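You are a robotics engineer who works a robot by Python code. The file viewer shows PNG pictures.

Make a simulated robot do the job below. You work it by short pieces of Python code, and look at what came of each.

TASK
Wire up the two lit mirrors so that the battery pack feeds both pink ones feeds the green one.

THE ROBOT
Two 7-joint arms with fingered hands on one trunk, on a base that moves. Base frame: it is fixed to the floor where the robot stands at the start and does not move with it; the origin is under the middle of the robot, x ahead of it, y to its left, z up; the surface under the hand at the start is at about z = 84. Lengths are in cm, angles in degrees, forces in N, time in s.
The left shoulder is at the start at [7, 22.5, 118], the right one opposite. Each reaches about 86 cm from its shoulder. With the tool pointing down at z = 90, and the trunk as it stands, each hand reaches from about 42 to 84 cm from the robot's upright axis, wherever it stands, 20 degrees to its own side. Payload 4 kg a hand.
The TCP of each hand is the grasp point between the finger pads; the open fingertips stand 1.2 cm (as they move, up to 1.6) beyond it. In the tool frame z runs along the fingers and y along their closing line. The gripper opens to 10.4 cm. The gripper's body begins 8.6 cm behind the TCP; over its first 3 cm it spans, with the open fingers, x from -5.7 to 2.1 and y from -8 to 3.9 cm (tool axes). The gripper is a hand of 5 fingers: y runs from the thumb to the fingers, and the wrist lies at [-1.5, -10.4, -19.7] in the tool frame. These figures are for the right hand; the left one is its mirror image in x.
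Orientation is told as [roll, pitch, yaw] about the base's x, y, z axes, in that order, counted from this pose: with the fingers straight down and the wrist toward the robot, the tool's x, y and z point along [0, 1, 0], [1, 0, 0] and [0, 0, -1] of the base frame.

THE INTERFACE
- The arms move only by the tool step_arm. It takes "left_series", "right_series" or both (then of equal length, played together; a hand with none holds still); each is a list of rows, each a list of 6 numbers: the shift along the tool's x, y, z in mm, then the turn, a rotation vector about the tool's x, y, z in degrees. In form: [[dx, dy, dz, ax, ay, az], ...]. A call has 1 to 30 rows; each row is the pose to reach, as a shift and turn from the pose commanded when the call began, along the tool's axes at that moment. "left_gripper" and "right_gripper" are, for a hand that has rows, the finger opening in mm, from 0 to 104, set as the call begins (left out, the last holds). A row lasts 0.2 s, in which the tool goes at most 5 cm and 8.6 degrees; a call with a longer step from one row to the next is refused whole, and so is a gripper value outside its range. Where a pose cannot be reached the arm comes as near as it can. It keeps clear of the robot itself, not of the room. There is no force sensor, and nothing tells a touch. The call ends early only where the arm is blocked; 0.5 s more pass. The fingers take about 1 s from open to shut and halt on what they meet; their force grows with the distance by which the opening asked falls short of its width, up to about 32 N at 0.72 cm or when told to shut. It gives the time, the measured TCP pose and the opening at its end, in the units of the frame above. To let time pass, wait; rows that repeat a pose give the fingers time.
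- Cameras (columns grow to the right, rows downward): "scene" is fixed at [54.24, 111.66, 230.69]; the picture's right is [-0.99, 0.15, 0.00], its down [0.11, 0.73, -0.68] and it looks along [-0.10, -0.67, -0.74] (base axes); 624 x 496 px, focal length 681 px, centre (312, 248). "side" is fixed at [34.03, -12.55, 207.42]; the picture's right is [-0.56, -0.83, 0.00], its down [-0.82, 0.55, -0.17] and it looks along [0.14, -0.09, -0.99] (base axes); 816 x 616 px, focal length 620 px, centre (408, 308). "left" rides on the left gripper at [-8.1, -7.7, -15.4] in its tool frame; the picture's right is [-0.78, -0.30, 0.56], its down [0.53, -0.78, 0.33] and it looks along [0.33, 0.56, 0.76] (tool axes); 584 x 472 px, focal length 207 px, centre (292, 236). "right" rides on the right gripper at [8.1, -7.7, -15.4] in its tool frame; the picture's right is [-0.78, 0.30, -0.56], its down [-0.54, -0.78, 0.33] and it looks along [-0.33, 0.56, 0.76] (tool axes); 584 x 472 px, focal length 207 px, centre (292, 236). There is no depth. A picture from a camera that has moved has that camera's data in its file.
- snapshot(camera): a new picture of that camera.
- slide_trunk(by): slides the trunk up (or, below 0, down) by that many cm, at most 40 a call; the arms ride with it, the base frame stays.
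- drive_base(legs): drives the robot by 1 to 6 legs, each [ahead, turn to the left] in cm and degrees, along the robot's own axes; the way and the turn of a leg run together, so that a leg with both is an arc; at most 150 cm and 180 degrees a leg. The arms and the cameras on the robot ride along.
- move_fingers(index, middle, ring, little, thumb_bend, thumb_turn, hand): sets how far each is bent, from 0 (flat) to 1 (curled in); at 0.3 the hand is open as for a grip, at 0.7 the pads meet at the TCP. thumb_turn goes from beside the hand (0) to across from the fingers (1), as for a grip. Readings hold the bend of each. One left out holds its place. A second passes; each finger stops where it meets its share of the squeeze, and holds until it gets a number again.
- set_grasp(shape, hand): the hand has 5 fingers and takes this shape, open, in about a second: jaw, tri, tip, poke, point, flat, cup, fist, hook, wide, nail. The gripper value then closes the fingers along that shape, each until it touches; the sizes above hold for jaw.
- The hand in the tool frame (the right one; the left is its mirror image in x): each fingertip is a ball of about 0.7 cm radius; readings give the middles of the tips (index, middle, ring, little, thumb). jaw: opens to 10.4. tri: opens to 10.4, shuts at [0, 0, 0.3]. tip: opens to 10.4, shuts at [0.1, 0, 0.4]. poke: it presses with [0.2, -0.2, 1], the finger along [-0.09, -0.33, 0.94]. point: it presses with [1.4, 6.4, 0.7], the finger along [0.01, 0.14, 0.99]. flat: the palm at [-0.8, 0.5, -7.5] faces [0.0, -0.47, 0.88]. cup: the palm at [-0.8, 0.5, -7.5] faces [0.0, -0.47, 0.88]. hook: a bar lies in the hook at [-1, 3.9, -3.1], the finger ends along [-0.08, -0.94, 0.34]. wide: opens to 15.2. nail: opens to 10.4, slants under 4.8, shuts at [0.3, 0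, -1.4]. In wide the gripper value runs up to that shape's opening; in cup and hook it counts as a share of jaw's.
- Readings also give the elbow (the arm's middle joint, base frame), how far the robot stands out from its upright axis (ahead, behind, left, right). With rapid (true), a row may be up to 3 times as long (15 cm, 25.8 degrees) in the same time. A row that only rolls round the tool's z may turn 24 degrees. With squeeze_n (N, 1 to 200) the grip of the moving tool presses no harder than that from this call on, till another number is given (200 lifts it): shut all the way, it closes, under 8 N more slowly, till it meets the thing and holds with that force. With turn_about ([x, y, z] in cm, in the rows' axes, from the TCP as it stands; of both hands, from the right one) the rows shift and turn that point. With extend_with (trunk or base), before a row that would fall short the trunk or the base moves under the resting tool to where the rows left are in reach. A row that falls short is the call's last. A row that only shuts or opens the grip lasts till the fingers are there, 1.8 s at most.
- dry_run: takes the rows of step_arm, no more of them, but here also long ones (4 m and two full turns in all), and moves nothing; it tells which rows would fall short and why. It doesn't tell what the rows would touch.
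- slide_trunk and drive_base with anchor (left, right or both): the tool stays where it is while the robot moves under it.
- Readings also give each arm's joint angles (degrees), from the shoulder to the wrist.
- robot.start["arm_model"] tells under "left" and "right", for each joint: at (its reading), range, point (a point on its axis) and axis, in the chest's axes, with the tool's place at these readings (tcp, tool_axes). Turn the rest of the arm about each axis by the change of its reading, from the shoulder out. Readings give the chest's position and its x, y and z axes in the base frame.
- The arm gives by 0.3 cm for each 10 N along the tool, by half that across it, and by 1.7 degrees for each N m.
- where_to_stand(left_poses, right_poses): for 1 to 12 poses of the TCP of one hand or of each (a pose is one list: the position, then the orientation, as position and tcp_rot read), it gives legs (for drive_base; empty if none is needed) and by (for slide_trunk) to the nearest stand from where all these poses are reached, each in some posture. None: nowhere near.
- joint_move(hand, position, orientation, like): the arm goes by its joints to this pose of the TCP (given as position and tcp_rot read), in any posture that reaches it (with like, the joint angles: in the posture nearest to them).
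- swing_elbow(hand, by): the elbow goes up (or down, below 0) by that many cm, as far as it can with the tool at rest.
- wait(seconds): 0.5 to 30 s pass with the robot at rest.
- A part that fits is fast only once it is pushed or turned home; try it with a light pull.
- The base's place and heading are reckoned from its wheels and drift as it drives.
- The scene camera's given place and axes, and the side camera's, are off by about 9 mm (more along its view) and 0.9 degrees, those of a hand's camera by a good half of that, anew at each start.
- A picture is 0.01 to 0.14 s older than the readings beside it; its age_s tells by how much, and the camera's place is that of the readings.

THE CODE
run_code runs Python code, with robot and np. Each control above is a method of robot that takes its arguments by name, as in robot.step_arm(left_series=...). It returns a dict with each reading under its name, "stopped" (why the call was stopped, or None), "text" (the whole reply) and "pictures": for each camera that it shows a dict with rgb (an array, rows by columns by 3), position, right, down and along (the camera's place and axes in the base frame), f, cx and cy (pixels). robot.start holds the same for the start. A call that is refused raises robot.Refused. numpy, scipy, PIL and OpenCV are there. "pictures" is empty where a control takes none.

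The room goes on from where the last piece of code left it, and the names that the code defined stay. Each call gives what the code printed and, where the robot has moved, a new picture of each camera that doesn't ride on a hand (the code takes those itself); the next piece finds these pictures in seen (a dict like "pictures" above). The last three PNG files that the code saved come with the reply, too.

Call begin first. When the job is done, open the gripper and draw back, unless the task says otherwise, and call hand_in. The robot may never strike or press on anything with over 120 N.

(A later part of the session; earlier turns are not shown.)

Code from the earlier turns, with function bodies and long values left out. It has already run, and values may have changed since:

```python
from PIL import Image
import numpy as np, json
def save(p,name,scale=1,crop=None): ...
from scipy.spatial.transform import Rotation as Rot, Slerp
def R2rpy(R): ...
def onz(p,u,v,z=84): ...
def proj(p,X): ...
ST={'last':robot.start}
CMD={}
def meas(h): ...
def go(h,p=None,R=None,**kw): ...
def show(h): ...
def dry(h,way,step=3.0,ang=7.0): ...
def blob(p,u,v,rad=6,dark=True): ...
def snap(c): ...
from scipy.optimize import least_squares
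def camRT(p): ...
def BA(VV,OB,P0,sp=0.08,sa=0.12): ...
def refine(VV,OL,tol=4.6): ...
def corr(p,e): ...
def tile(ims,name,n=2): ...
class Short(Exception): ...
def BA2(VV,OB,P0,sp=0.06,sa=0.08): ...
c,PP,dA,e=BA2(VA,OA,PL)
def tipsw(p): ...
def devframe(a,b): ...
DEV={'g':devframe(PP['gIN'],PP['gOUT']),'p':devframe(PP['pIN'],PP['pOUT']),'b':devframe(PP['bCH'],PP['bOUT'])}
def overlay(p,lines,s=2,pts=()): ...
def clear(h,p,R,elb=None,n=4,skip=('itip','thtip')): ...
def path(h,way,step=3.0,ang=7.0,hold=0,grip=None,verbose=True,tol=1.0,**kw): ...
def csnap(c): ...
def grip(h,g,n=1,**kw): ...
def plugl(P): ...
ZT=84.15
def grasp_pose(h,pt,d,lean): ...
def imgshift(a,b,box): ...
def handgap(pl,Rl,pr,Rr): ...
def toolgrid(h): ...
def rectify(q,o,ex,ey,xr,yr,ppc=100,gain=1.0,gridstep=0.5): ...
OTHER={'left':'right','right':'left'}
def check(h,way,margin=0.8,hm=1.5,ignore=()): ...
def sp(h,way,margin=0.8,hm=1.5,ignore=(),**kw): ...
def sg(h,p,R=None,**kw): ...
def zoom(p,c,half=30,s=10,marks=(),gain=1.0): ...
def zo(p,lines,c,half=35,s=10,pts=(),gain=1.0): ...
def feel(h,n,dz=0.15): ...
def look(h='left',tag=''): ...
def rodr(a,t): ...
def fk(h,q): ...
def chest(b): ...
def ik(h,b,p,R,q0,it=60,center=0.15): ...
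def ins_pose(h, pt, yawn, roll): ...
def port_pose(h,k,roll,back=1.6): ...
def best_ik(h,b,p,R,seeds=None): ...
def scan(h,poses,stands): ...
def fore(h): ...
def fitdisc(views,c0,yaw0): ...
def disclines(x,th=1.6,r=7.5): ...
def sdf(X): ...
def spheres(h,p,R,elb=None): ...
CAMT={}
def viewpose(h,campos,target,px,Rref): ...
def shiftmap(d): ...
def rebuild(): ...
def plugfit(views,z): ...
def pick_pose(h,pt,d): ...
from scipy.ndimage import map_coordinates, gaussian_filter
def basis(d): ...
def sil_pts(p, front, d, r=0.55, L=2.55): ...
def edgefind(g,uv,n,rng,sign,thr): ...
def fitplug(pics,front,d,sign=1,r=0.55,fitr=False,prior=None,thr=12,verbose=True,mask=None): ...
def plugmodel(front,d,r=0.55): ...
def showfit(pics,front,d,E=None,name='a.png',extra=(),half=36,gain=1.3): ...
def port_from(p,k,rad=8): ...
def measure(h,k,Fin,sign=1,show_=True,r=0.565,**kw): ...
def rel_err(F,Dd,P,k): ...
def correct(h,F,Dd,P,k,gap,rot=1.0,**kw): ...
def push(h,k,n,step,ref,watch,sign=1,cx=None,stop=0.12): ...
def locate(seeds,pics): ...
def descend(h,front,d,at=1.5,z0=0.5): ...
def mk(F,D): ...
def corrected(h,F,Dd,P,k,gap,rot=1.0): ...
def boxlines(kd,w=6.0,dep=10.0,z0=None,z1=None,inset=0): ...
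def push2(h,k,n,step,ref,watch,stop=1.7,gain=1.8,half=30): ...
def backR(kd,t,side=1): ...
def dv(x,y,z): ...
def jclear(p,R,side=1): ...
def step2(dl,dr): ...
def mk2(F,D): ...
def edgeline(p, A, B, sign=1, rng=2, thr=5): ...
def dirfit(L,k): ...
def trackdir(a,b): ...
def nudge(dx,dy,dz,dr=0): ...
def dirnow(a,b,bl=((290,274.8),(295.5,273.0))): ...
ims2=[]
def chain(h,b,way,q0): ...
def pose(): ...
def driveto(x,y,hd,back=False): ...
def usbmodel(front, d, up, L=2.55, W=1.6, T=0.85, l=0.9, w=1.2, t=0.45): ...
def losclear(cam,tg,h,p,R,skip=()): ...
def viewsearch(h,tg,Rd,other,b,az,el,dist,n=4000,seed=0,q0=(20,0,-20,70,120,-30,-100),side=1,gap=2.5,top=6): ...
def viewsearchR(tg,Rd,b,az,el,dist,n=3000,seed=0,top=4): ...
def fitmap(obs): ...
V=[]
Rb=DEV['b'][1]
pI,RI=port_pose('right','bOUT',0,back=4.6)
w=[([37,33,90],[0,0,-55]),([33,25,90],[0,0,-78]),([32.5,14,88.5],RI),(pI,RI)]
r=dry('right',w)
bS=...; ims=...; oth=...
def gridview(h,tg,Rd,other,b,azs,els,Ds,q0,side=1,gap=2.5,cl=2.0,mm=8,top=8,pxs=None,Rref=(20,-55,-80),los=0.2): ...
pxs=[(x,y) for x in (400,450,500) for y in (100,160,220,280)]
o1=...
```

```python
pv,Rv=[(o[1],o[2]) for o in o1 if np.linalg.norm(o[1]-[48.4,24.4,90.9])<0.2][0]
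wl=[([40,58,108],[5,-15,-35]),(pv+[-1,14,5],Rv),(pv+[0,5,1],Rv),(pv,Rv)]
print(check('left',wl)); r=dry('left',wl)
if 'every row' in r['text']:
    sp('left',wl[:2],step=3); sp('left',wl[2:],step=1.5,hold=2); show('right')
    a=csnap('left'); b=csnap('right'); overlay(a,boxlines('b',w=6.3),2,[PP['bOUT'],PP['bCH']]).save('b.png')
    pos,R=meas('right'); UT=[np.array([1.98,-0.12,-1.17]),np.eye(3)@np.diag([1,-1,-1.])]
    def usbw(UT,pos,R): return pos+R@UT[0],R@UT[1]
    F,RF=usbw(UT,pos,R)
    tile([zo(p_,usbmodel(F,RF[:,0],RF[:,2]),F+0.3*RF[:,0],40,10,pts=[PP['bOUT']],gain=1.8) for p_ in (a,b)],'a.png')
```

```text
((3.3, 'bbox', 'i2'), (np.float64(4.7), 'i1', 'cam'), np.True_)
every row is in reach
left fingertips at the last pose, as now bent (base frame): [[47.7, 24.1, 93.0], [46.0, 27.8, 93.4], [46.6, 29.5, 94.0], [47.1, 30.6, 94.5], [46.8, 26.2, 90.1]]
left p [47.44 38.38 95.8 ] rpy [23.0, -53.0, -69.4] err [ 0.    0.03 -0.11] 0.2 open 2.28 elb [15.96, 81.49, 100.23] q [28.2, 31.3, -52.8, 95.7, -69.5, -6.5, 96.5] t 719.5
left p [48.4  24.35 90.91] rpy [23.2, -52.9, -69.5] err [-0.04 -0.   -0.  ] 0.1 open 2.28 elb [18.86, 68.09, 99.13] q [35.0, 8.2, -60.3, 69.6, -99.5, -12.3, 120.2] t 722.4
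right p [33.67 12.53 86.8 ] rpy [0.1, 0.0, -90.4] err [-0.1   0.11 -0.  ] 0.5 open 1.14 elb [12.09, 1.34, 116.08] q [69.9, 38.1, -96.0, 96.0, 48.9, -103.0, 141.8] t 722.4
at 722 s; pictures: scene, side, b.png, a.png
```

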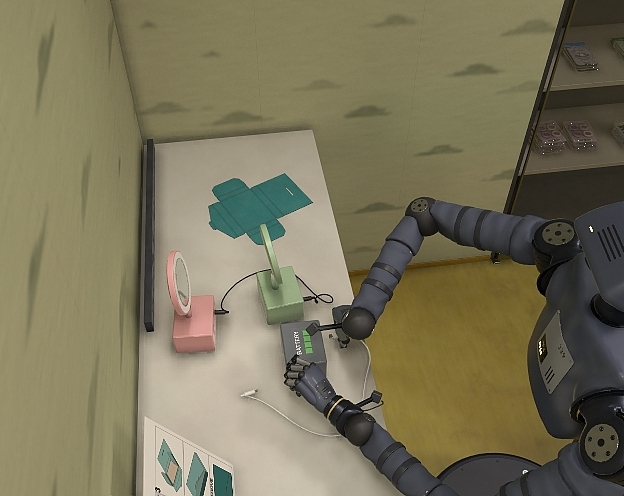

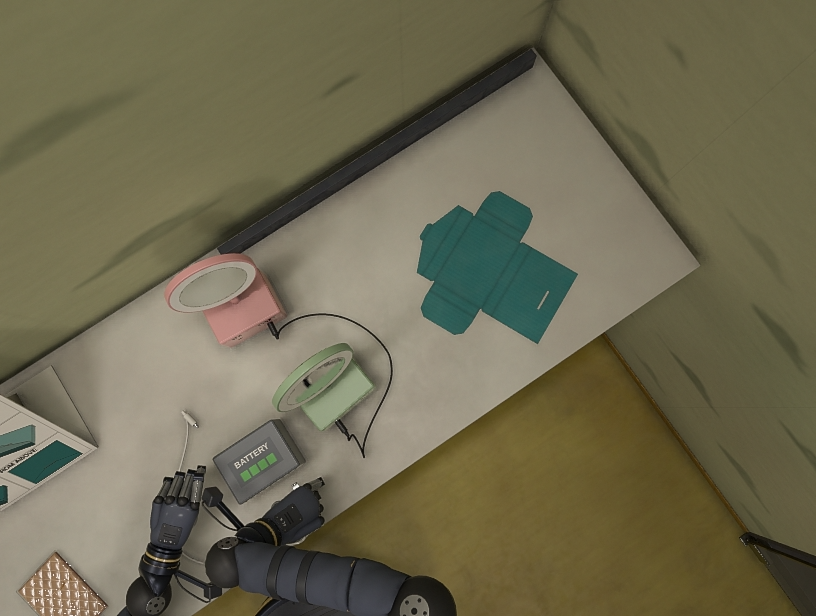

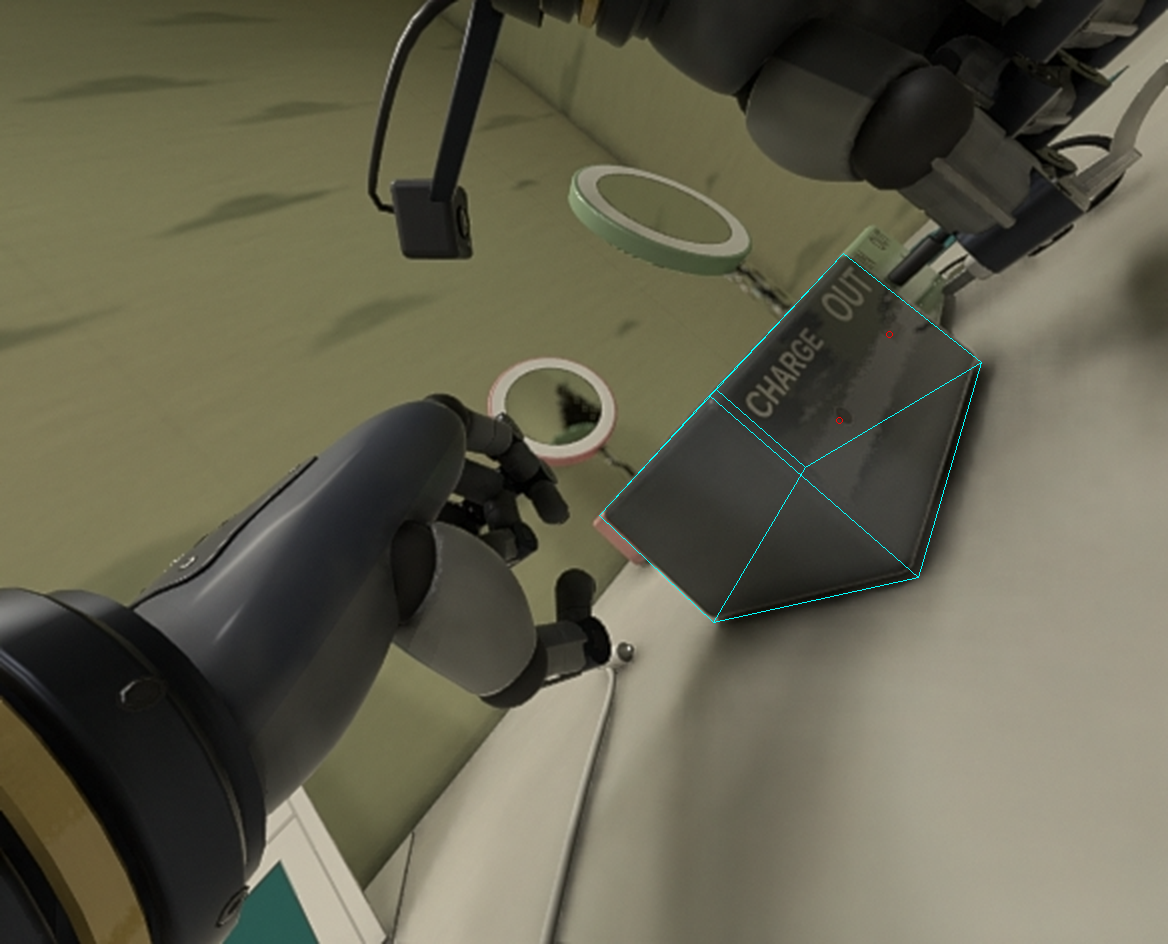

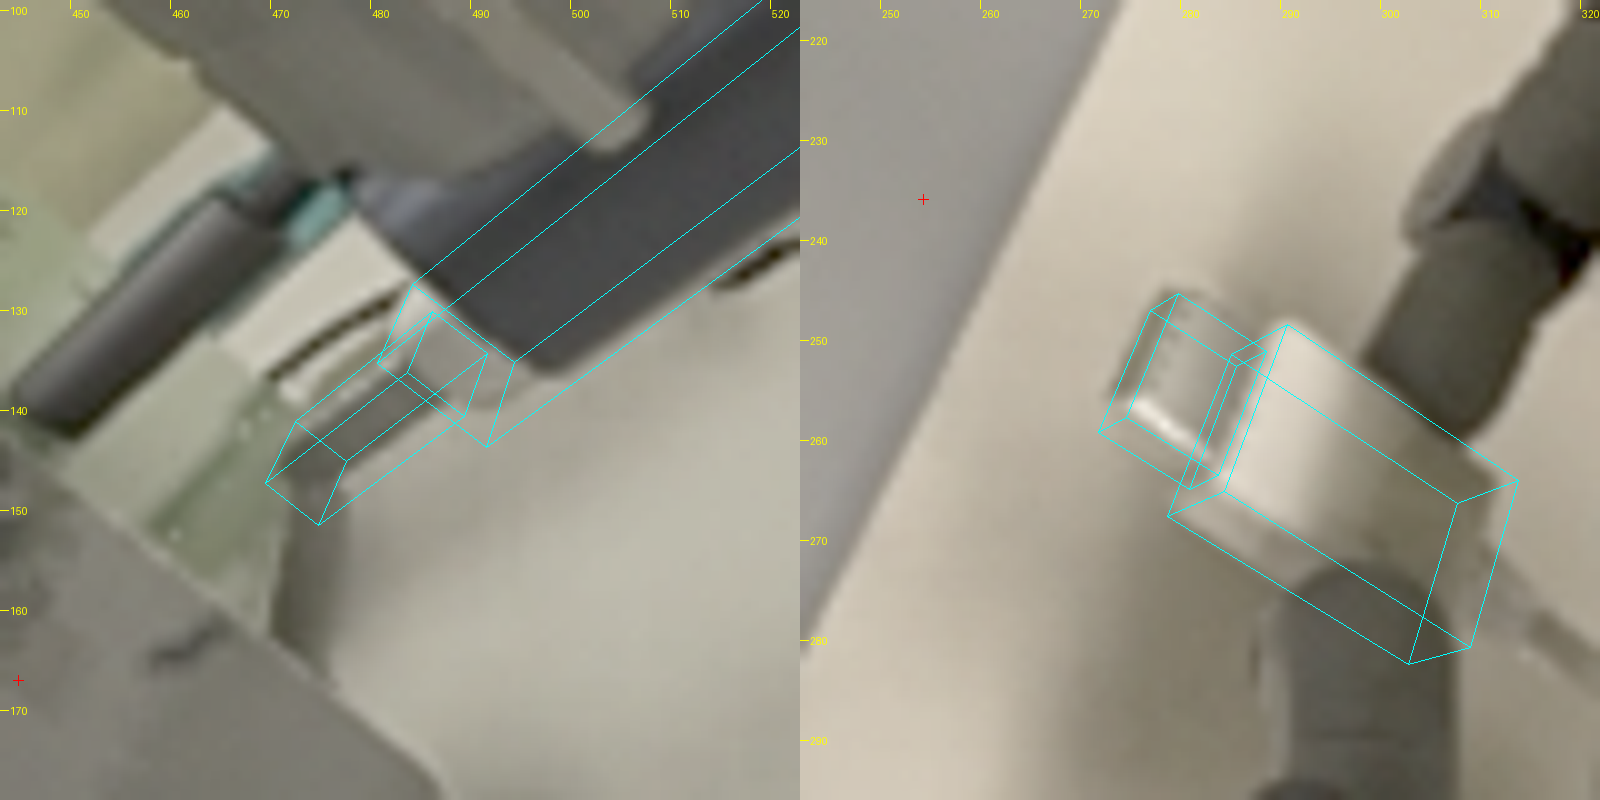

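```python
def stretch(im,lo=2,hi=98):
    A=np.array(im).astype(float); g=A.mean(2); l,h_=np.percentile(g,[lo,hi]); return Image.fromarray(np.clip((A-l)/(h_-l)*255,0,255).astype(np.uint8))
def slot(P,Rd,w=1.29,t=0.53): return [np.array([P+i*w/2*Rd[:,1]+j*t/2*Rd[:,2] for i,j in ((1,1),(1,-1),(-1,-1),(-1,1),(1,1))])]
def pst(p,c,half=16,lo=2,hi=98):
    u,v=int(round(c[0])),int(round(c[1])); g=p['rgb'][v-half:v+half,u-half:u+half].astype(float).mean(2); l,h_=np.percentile(g,[lo,hi])
    q=dict(p); q['rgb']=np.clip((p['rgb'].astype(float)-l)/(h_-l)*215+20,0,255).astype(np.uint8); return q
c=proj(a,PP['bOUT']); c2=proj(a,PP['bCH'])
tile([zoom(pst(a,c),c,16,20),zo(pst(a,c),slot(PP['bOUT'],Rb),PP['bOUT'],16,20),zo(pst(a,c2),[],PP['bCH'],16,20,pts=[PP['bCH']])],'c.png',3)
```

```text
at 722 s; pictures: c.png
```

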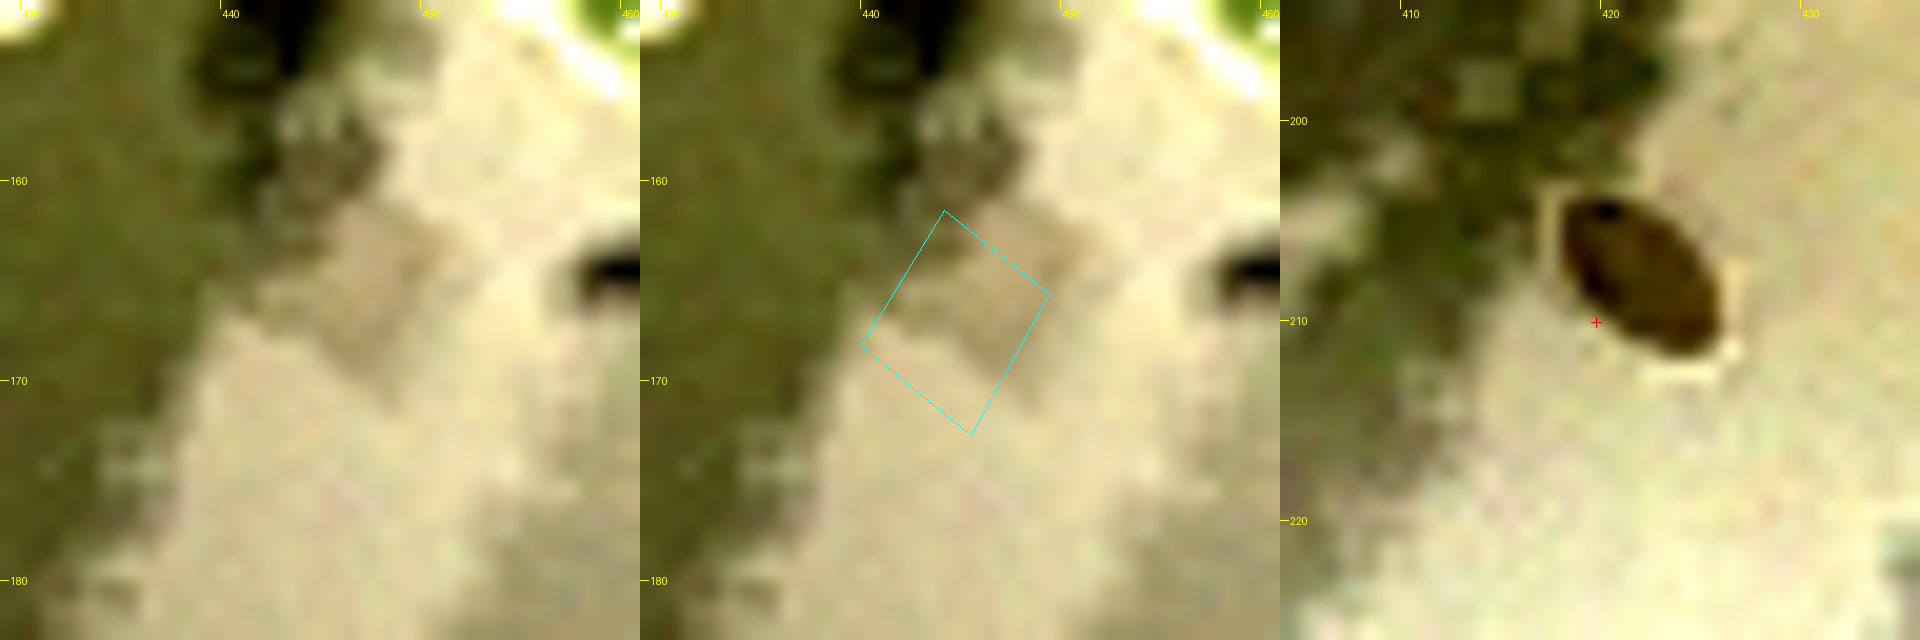

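```python
p2=pv+[0,0,-0.4]; cam=pv+Rv@CAMT['left'][0]; tg=PP['bOUT']
ax=np.cross(cam-tg,[0,0,1.]); ax/=np.linalg.norm(ax)
for ang in (-6,):
    Q=rodr(ax,np.radians(ang)); p2=tg+Q@(pv-tg)+[0,0.5,0.0]; R2=Q@Rv; print(p2,R2rpy(R2),p2+R2@CAMT['left'][0],clear('left',p2,R2),handgap(p2,R2,*oth[2]))
sg('left',p2,R2,step=1,hold=2)
a=csnap('left'); b=csnap('right'); pos,R=meas('right'); F,RF=usbw(UT,pos,R)
tile([zo(a,[],F-0.5*RF[:,0],45,10,pts=[PP['bOUT']],gain=2.0),zo(a,usbmodel(F,RF[:,0],RF[:,2])+slot(PP['bOUT'],Rb),F-0.5*RF[:,0],45,10,gain=2.0)],'a.png')
```

```text
[48.34 25.09 90.12] [ 23.39 -58.88 -69.59] [30.96 32.56 89.14] [(2.3, 'table', 'cam'), (3.4, 'bbox', 'i2'), (15.0, 'sign', 'palmL'), (21.6, 'gbox', 'i2')] (np.float64(5.9), 'i1', 'cam')
left p [48.26 24.96 90.05] rpy [23.1, -58.9, -69.4] err [-0.08 -0.13 -0.07] 0.2 open 2.28 elb [20.26, 68.72, 100.39] q [39.2, 10.3, -71.8, 64.8, -109.0, -26.3, 139.9] t 724.0
at 724 s; pictures: scene, side, a.png
```

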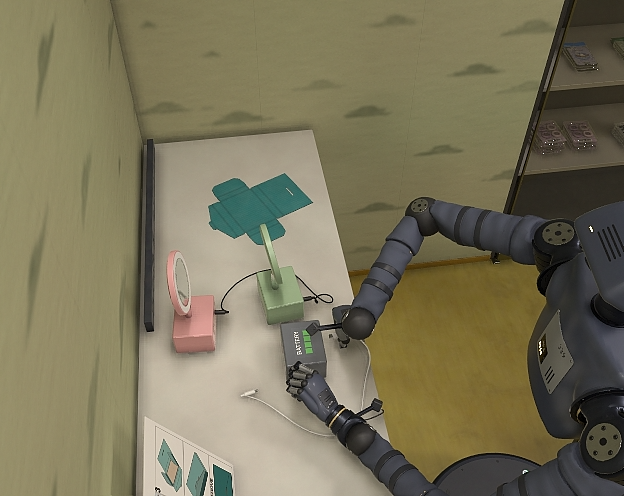

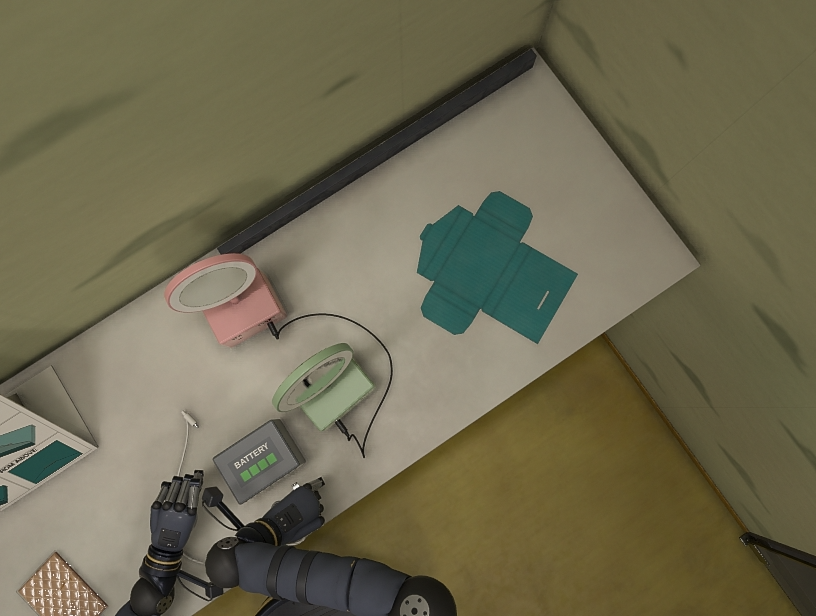

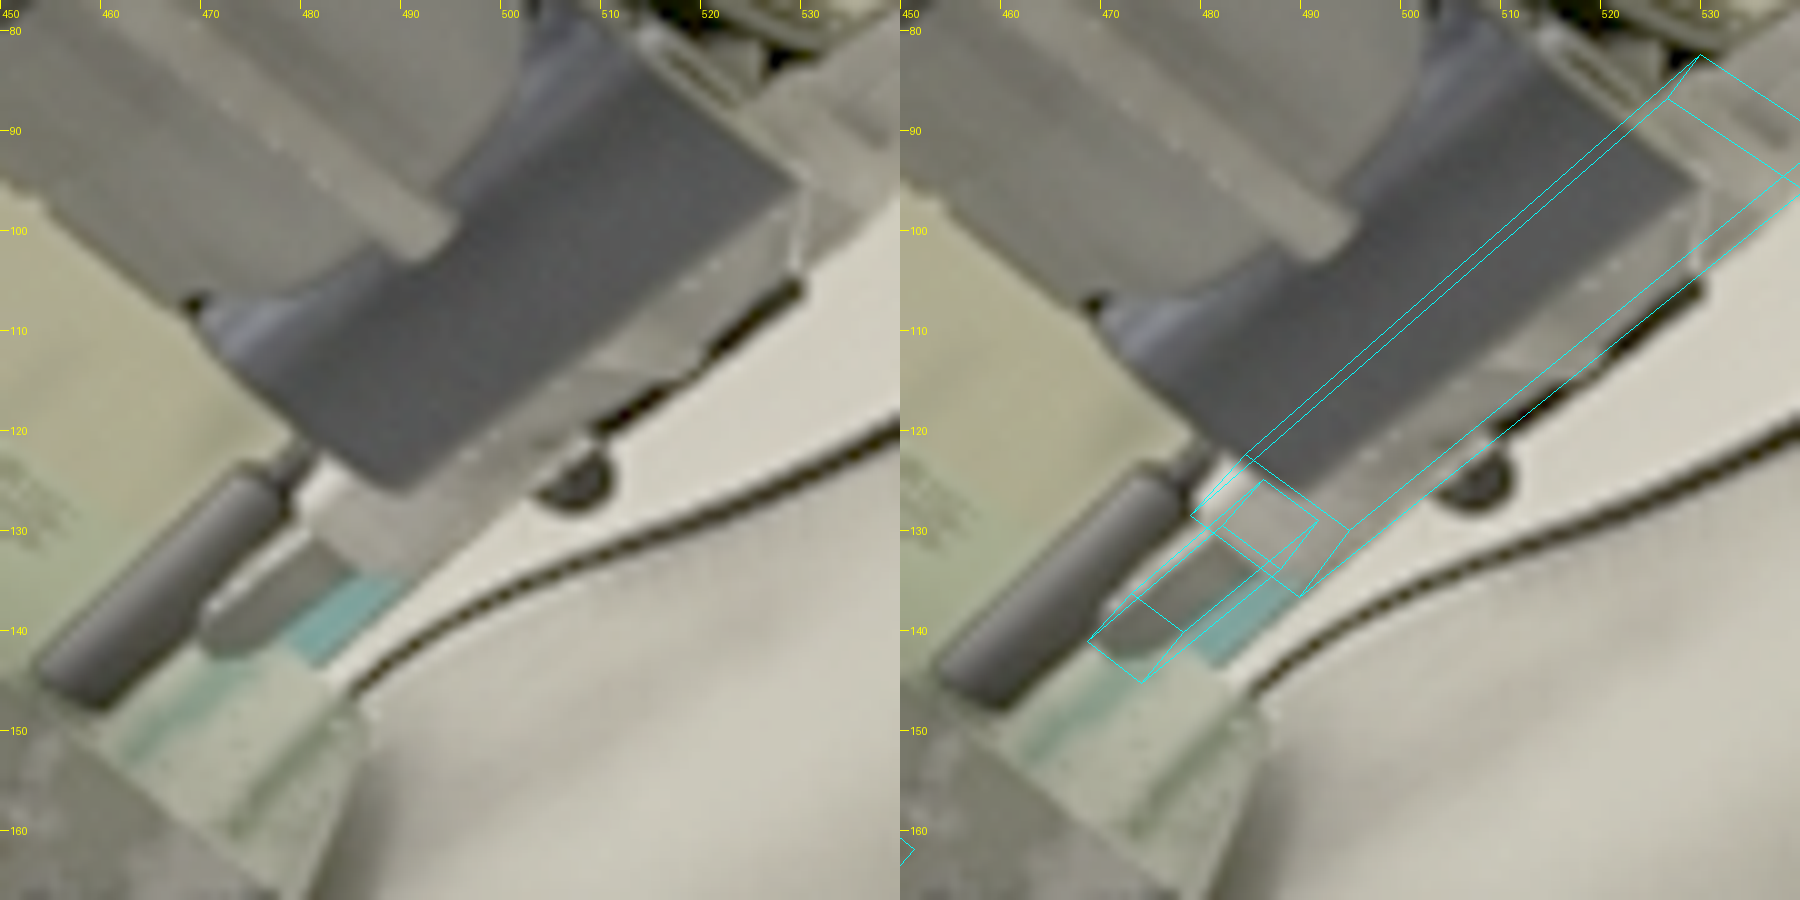

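```python
from scipy import ndimage as ndi
def bars(p):
    A=p['rgb'].astype(float); g=A[...,1]-(A[...,0]+A[...,2])/2; lum=A[...,1]
    m=(g>40)&(A[...,1]-A[...,0]>35); lab,n=ndi.label(m); out=[]
    o,Rd=DEV['b']
    gg=gaussian_filter(lum,0.4)
    for i in range(1,n+1):
        ys,xs=np.nonzero(lab==i)
        if len(ys)<25: continue
        X=onz(p,xs.mean()+.5,ys.mean()+.5,ZT+7.4); d=Rd.T@(X-o)
        if not(0<d[0]<10 and abs(d[1])<6): continue
        W=np.array([Rd.T@(onz(p,x+.5,y+.5,ZT+7.4)-o) for x,y in zip(xs[::max(1,len(xs)//300)],ys[::max(1,len(xs)//300)])])
        lo,hi=np.percentile(W,1,axis=0),np.percentile(W,99,axis=0)
        if not(1.0<hi[0]-lo[0]<3 and 1.0<hi[1]-lo[1]<3): continue
        cs=[proj(p,o+Rd@np.array([x,y,W[0,2]])) for x,y in ((lo[0],lo[1]),(hi[0],lo[1]),(hi[0],hi[1]),(lo[0],hi[1]))]
        cen=np.mean(cs,0); L=[]
        try:
            for j in range(4):
                A_,B_=cs[j],cs[(j+1)%4]; A2,B2=A_+0.15*(B_-A_),A_+0.85*(B_-A_); t=B2-A2; nrm=np.array([t[1],-t[0]])
                sg_=-1 if nrm@((A2+B2)/2-cen)>0 else 1
                _,A3,B3,sd=edgeline(p,A2,B2,sg_,rng=2.0,thr=5); L.append(np.cross(np.r_[A3,1],np.r_[B3,1]))
            C=[np.cross(L[j-1],L[j]) for j in range(4)]; out.append((d[1],np.array([c[:2]/c[2] for c in C])))
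        except Exception as e: pass
    out.sort(key=lambda o:o[0]); return out
for nm,p in (('V0',V[0]),('V1',V[1]),('V2',V[2]),('b',b)):
    B=bars(p); print(nm,[round(x[0],2) for x in B])
    for y,C in B: print('   ',np.array([Rb.T@(onz(p,*c,ZT+7.4)-DEV['b'][0]) for c in C])[:,:2].round(2).ravel())
```

```text
V0 [np.float64(-2.72), np.float64(-0.89), np.float64(0.93), np.float64(2.75)]
    [ 3.3  -3.46  4.99 -3.46  4.98 -1.96  3.28 -1.97]
    [ 3.28 -1.69  4.97 -1.7   4.96 -0.13  3.28 -0.12]
    [3.28 0.15 4.95 0.14 4.96 1.69 3.28 1.73]
    [3.27 1.98 4.94 2.   4.97 3.53 3.28 3.44]
V1 [np.float64(-2.63), np.float64(-0.82), np.float64(1.0), np.float64(2.8)]
    [ 3.2  -3.37  4.89 -3.4   4.89 -1.91  3.2  -1.9 ]
    [ 3.2  -1.62  4.88 -1.65  4.87 -0.06  3.18 -0.07]
    [3.18 0.19 4.86 0.2  4.85 1.79 3.18 1.75]
    [3.16 2.03 4.84 2.04 4.83 3.5  3.17 3.45]
V2 [np.float64(-2.75), np.float64(-0.93), np.float64(0.9), np.float64(2.71)]
    [ 3.1  -3.54  4.76 -3.53  4.8  -2.01  3.17 -2.04]
    [ 3.11 -1.74  4.76 -1.73  4.8  -0.22  3.17 -0.22]
    [3.13 0.08 4.78 0.08 4.78 1.59 3.13 1.57]
    [3.15 1.9  4.77 1.91 4.78 3.41 3.12 3.4 ]
b [np.float64(-2.78), np.float64(-0.94), np.float64(0.89), np.float64(2.72)]
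    [ 3.17 -3.57  4.82 -3.56  4.82 -2.06  3.16 -2.06]
    [ 3.16 -1.73  4.82 -1.73  4.81 -0.23  3.16 -0.23]
    [3.16 0.1  4.81 0.1  4.81 1.6  3.16 1.59]
    [3.16 1.92 4.81 1.93 4.8  3.43 3.15 3.42]
at 724 s; pictures: none, as the robot has not moved
```

```python
BM=np.array([[[x,yc+s*0.752,ZT+7.4-88.05] for x,s in ((3.2,-1),(4.85,-1),(4.85,1),(3.2,1))] for yc in (-2.742,-0.914,0.914,2.742)])
def batpose(p):
    B=bars(p); obs=[]
    for y,C in B:
        i=np.argmin(np.abs(BM[:,:,1].mean(1)-y)); obs+=list(zip(BM[i],C))
    X=np.array([o[0] for o in obs]); U=np.array([o[1] for o in obs]); o,Rd=DEV['b']
    def un(x): return o+x[:3],Rd@Rot.from_rotvec(x[3:]).as_matrix()
    def f(x):
        oo,RR=un(x); return np.r_[(proj(p,oo+X@RR.T)-U).ravel()/0.2,x[2]/0.08,x[3:5]/0.004]
    s=least_squares(f,np.zeros(6)); return (*un(s.x),np.std(s.fun[:-3])*0.2,len(B))
def usbrel(b):
    oo,RR,sd,nb=batpose(b); pos,R=meas('right'); F,RF=usbw(UT,pos,R); Pp=oo+RR@np.array([0,-3.21,0]); tip=F+0.9*RF[:,0]
    e=RR.T@(tip-Pp); ang=np.degrees(Rot.from_matrix(RR.T@RF).as_rotvec()); print('tip rel',e.round(2),'roll,pitch(down+),yaw',ang.round(1),'res',round(sd,2),nb,'lag',Rb.T@(pos-CMD['right'][0])); return e,ang
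UT[0]=np.array([1.99,-0.11,-1.2])
e,ang=usbrel(b)
go('right',CMD['right'][0]+Rb@(np.array([-0.6,0,0])-e),rodr([0,0,1],np.radians(-ang[2]))@CMD['right'][1],step=0.5,hold=3)
a=csnap('left'); b=csnap('right'); e,ang=usbrel(b); pos,R=meas('right'); F,RF=usbw(UT,pos,R)
print('bCH px',blob(a,*(proj(a,PP['bCH'])-0.5),rad=9)+0.5-proj(a,PP['bCH']))
c=proj(a,F+0.6*RF[:,0])
tile([zoom(pst(a,c,22,1,90),c,26,14),zo(a,usbmodel(F,RF[:,0],RF[:,2])+slot(PP['bOUT'],Rb),F+0.6*RF[:,0],26,14,gain=2.0)],'a.png'); zo(b,usbmodel(F,RF[:,0],RF[:,2]),F,30,12,gain=1.5).save('b.png')
```

```text
tip rel [-2.12  0.18 -0.04] roll,pitch(down+),yaw [-0.  -0.2  0.3] res 0.06 4 lag [-0.1   0.11 -0.  ]
right p [35.29 12.29 86.9 ] rpy [0.1, 0.1, -91.0] err [0.   0.08 0.06] 0.3 open 1.14 elb [12.86, 2.16, 115.88] q [70.2, 36.5, -95.4, 92.1, 49.1, -102.3, 140.0] t 725.5
tip rel [-0.56 -0.14  0.07] roll,pitch(down+),yaw [ 0.  -0.1 -0.2] res 0.05 4 lag [0.   0.08 0.06]
bCH px [ 0.32 -2.26]
at 726 s; pictures: scene, side, a.png, b.png
```

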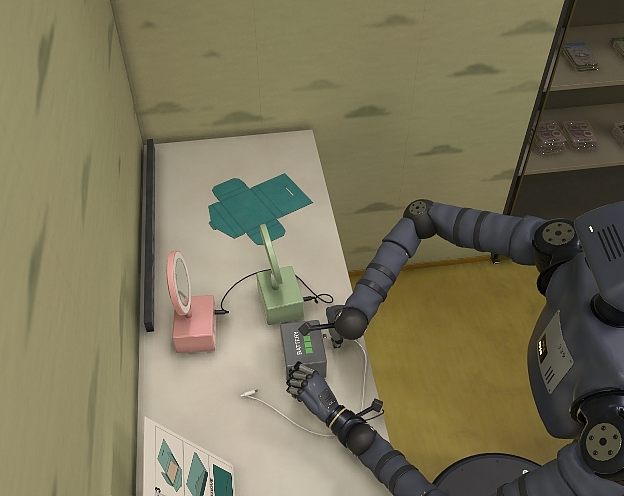

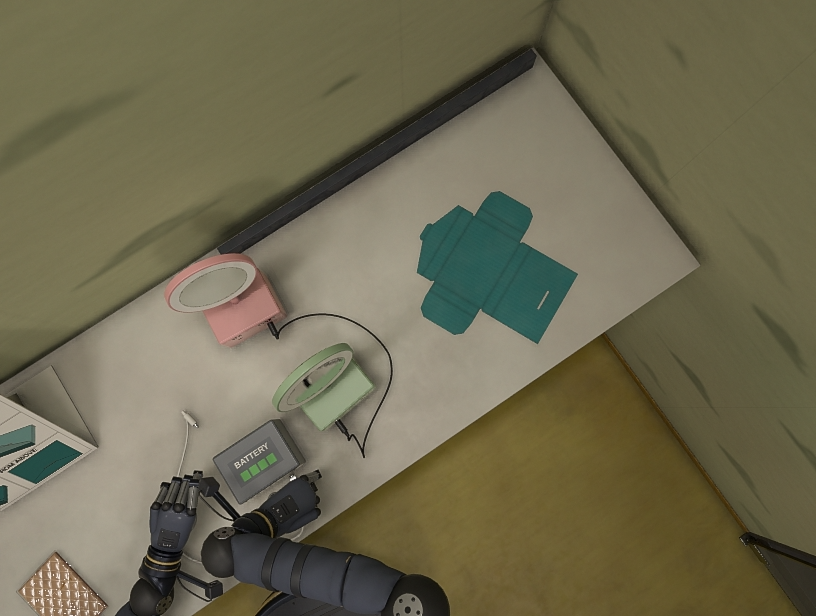

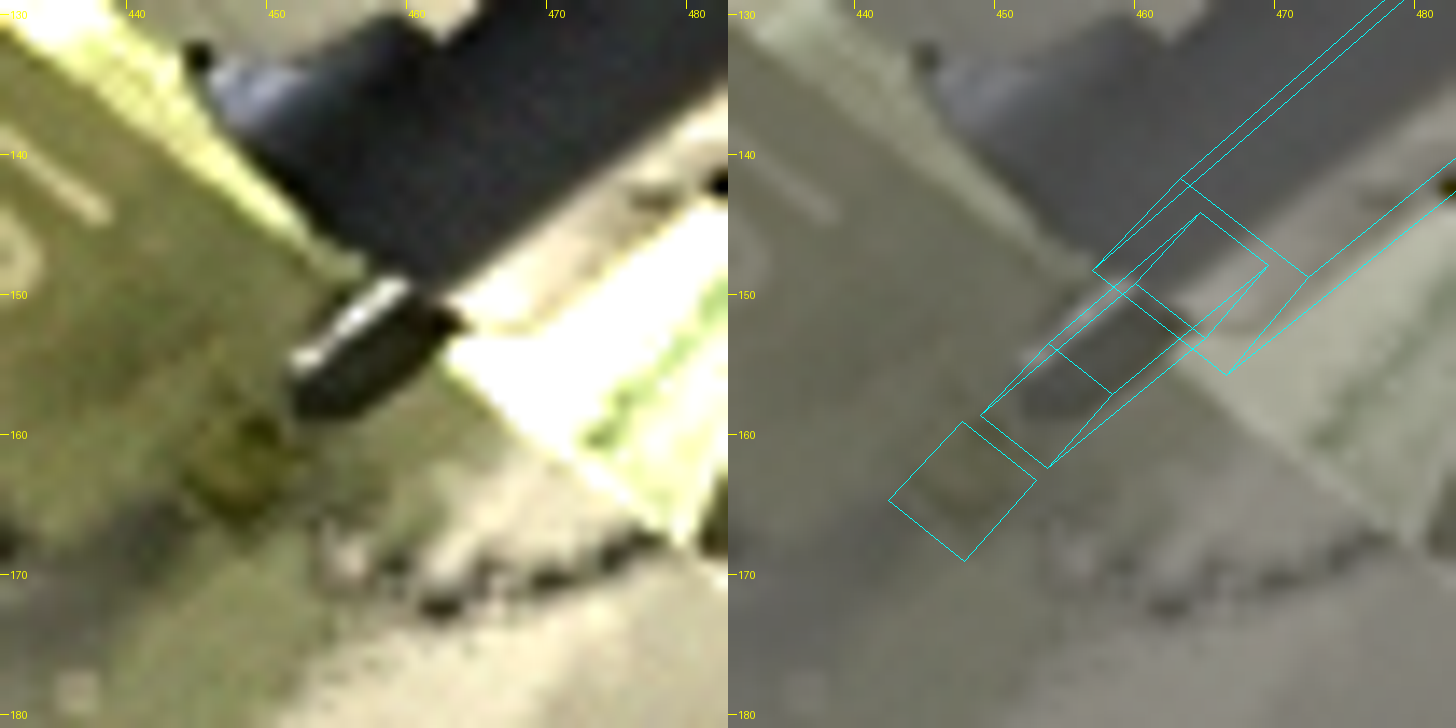

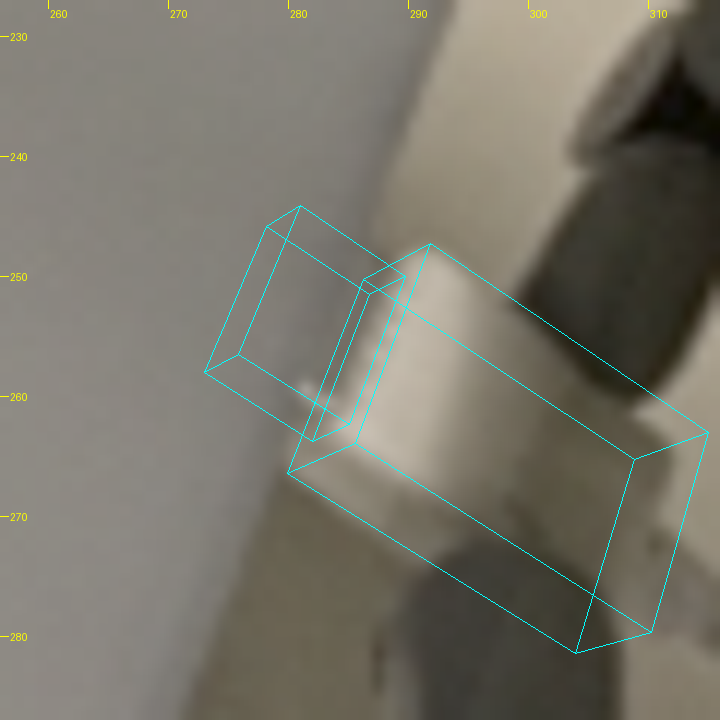

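```python
def camR(p): return np.array([p['right'],p['down'],p['along']]).T
tc,Rc=CAMT['right']
def pix2tool(u,v,z):
    d=Rc@np.array([(u-b['cx'])/b['f'],(v-b['cy'])/b['f'],1]); return tc+d*(z-tc[2])/d[2]
zoom(b,(298,265),22,24,gain=1.5).save('a.png')
cs=[pix2tool(u,v,-1.62) for u,v in ((290.9,247.7),(284.3,265.0),(312.6,263.0))]; print(cs)
UT[0]=np.r_[((cs[0]+cs[1])/2)[:2],-1.195]; print(UT[0])
def toolfrom(p): R=camR(p)@Rc.T; return np.array(p['position'])-R@tc,R
def usbrel(b):
    oo,RR,sd,nb=batpose(b); pos,R=toolfrom(b); F,RF=usbw(UT,pos,R); Pp=oo+RR@np.array([0,-3.21,0]); tip=F+0.9*RF[:,0]
    e=RR.T@(tip-Pp); ang=np.degrees(Rot.from_matrix(RR.T@RF).as_rotvec()); print('tip rel',e.round(2),'r,p,y',ang.round(1),'res',round(sd,2),nb,'lag',Rb.T@(meas('right')[0]-CMD['right'][0]),'bat',(Rb.T@(Pp-PP['bOUT'])).round(2),ST['last']['right_opening']); return e,ang
e,ang=usbrel(b); print(toolfrom(b)[0]-meas('right')[0])
F,RF=usbw(UT,*toolfrom(b)); zo(b,usbmodel(F,RF[:,0],RF[:,2]),F-RF[:,0],22,24,gain=1.5).save('b.png')
```

```text
[array([ 1.94,  0.83, -1.62]), array([ 1.95, -0.83, -1.62]), array([-0.47,  0.78, -1.62])]
[ 1.94  0.   -1.2 ]
tip rel [-0.53 -0.08 -0.01] r,p,y [ 0.3 -0.2 -0.1] res 0.05 4 lag [0.   0.08 0.06] bat [ 0.04 -0.   -0.02] 1.14
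[ 0.09  0.17 -0.09]
at 726 s; pictures: a.png, b.png
```

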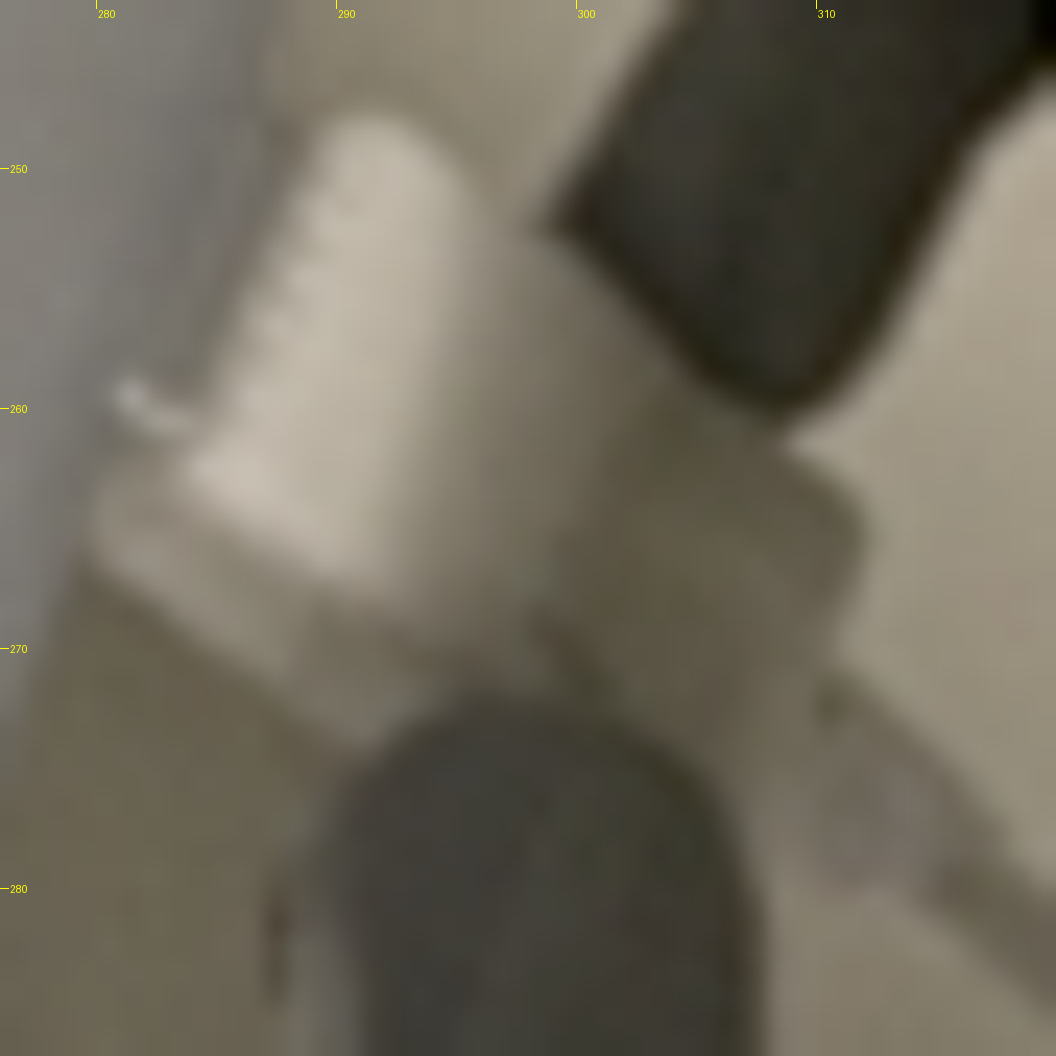

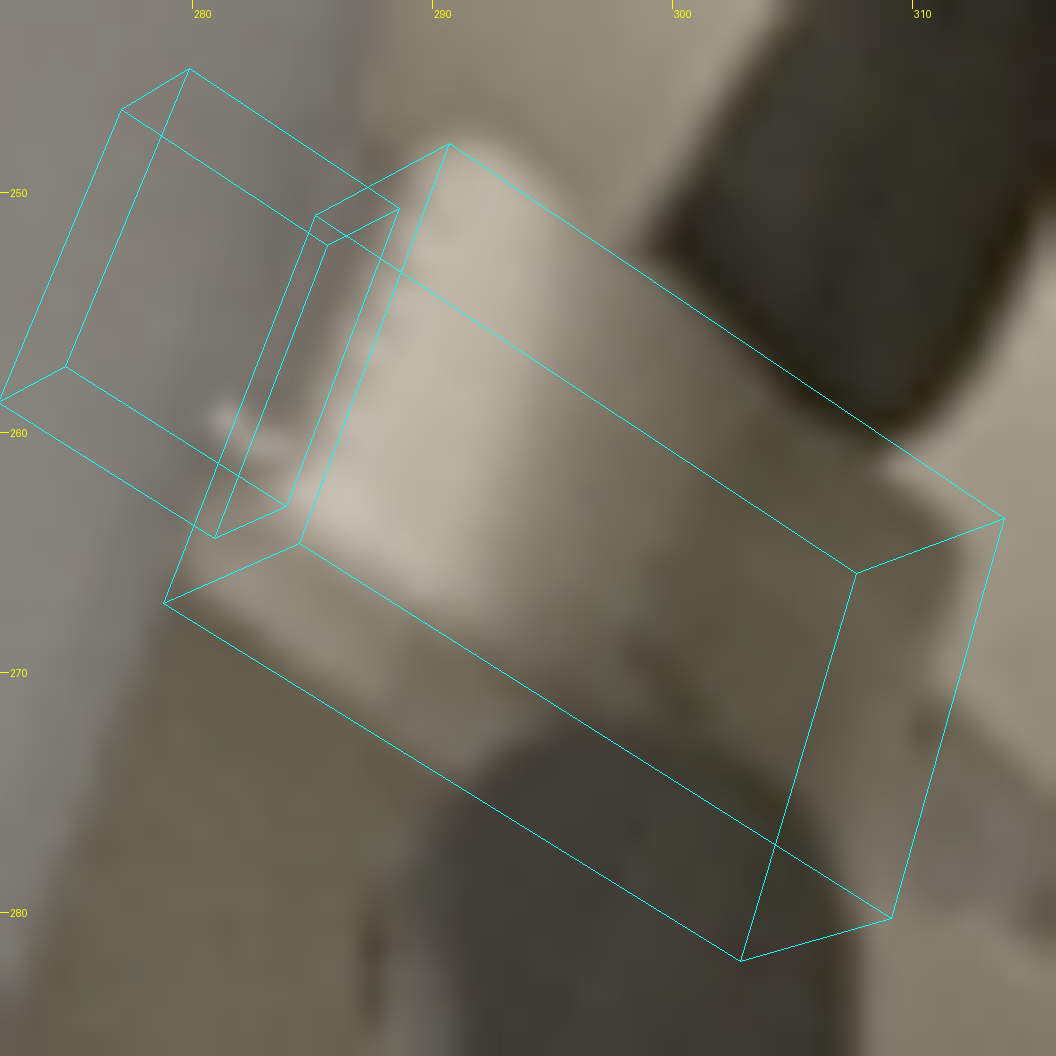

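```python
nb_=Rb[:,0]
def ustep(dx,dy=0,dz=0,hold=1):
    go('right',CMD['right'][0]+Rb@np.array([dx,dy,dz]),hold=hold,verbose=False); a=csnap('left'); b=csnap('right')
    print((Rb.T@(CMD['right'][0]-PP['bOUT'])).round(2),end=' '); e,ang=usbrel(b)
    ims.append(zoom(pst(a,(455,155),20,1,92),(458,153),22,8)); ims2.append(zoom(b,(299,265),22,8,gain=1.6)); return a,b,e
ims=[];ims2=[]
a,b,e=ustep(0.25,0.09,0,hold=2)
a,b,e=ustep(0.2,-0.8*e[1],0); a,b,e=ustep(0.2); a,b,e=ustep(0.2)
tile(ims+ims2,'a.png',4)
```

```text
[-3.16 -0.24 -1.21] tip rel [-0.22  0.03 -0.07] r,p,y [ 0.3 -0.1 -0.1] res 0.05 4 lag [-0.03  0.12 -0.05] bat [-0.11 -0.03  0.01] 1.14
[-2.96 -0.26 -1.21] tip rel [-0.06 -0.06 -0.01] r,p,y [ 0.3 -0.1 -0.1] res 0.06 4 lag [0.05 0.13 0.04] bat [-0.04 -0.12  0.09] 1.14
[-2.76 -0.26 -1.21] tip rel [ 0.07 -0.11 -0.06] r,p,y [ 0.3 -0.2 -0.1] res 0.05 4 lag [-0.11 -0.08  0.01] bat [ 0.04 -0.04  0.06] 1.14
[-2.56 -0.26 -1.21] tip rel [ 0.16 -0.04 -0.1 ] r,p,y [ 0.2 -0.2 -0.2] res 0.06 4 lag [-0.08  0.14 -0.09] bat [ 0.03 -0.06  0.02] 1.14
at 729 s; pictures: scene, side, a.png
```

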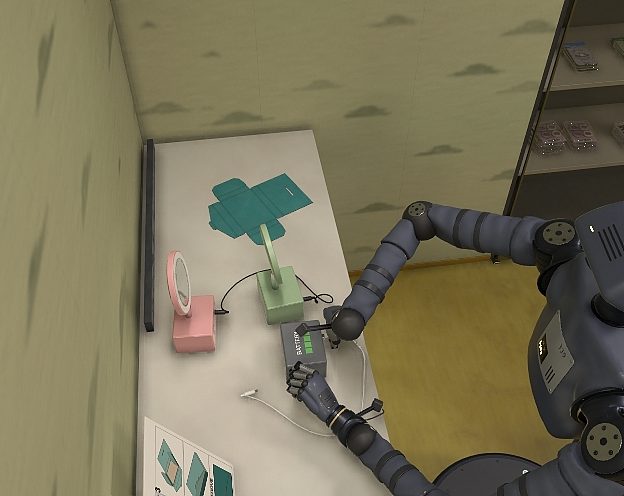

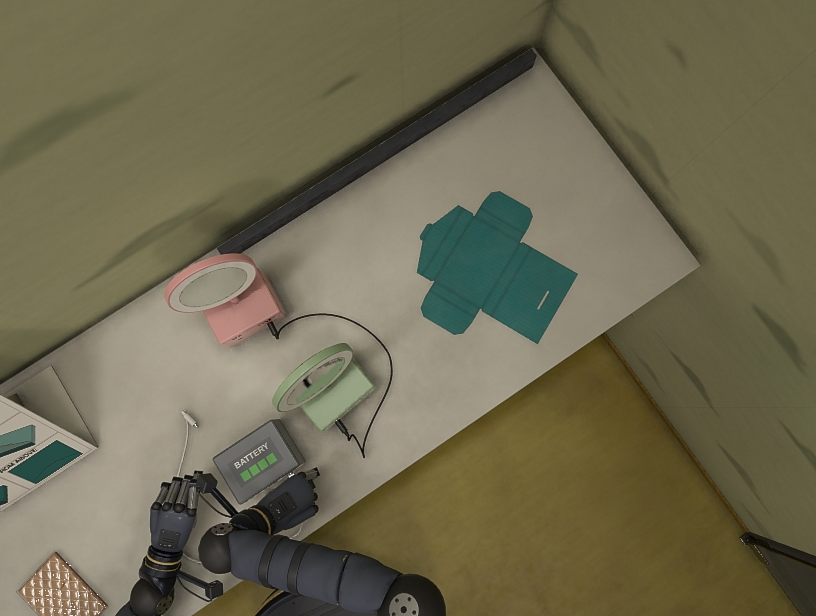

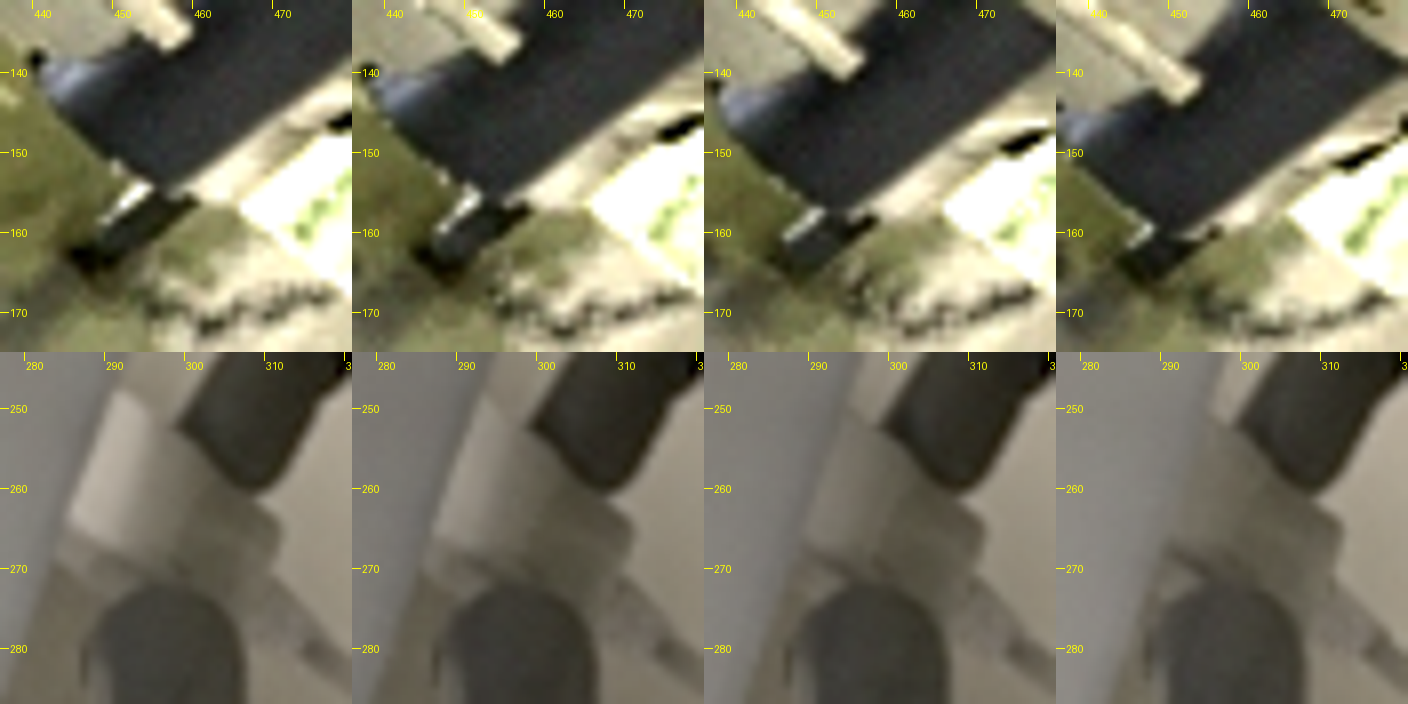

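```python
ims=[];ims2=[]
for i in range(4):
    a,b,e=ustep(0.18,0,0.01)
tile(ims+ims2,'a.png',4)
```

```text
[-2.38 -0.26 -1.2 ] tip rel [ 0.23 -0.01 -0.11] r,p,y [ 0.2 -0.1 -0.2] res 0.06 4 lag [-0.48  0.05 -0.06] bat [ 0.01 -0.11  0.03] 1.05
[-2.2  -0.26 -1.19] tip rel [ 0.32 -0.02 -0.07] r,p,y [ 0.2 -0.1 -0.2] res 0.06 4 lag [-0.46  0.02 -0.03] bat [-0.07 -0.06 -0.1 ] 1.04
[-2.02 -0.26 -1.18] tip rel [ 0.37 -0.01 -0.08] r,p,y [ 0.2 -0.1 -0.5] res 0.04 4 lag [-0.56  0.09 -0.08] bat [ 0.03 -0.1   0.02] 1.04
[-1.84 -0.26 -1.17] tip rel [ 0.4   0.1  -0.02] r,p,y [ 0.2 -0.1 -1.8] res 0.05 4 lag [-0.4   0.14 -0.  ] bat [ 0.13 -0.32 -0.04] 1.04
at 731 s; pictures: scene, side, a.png
```

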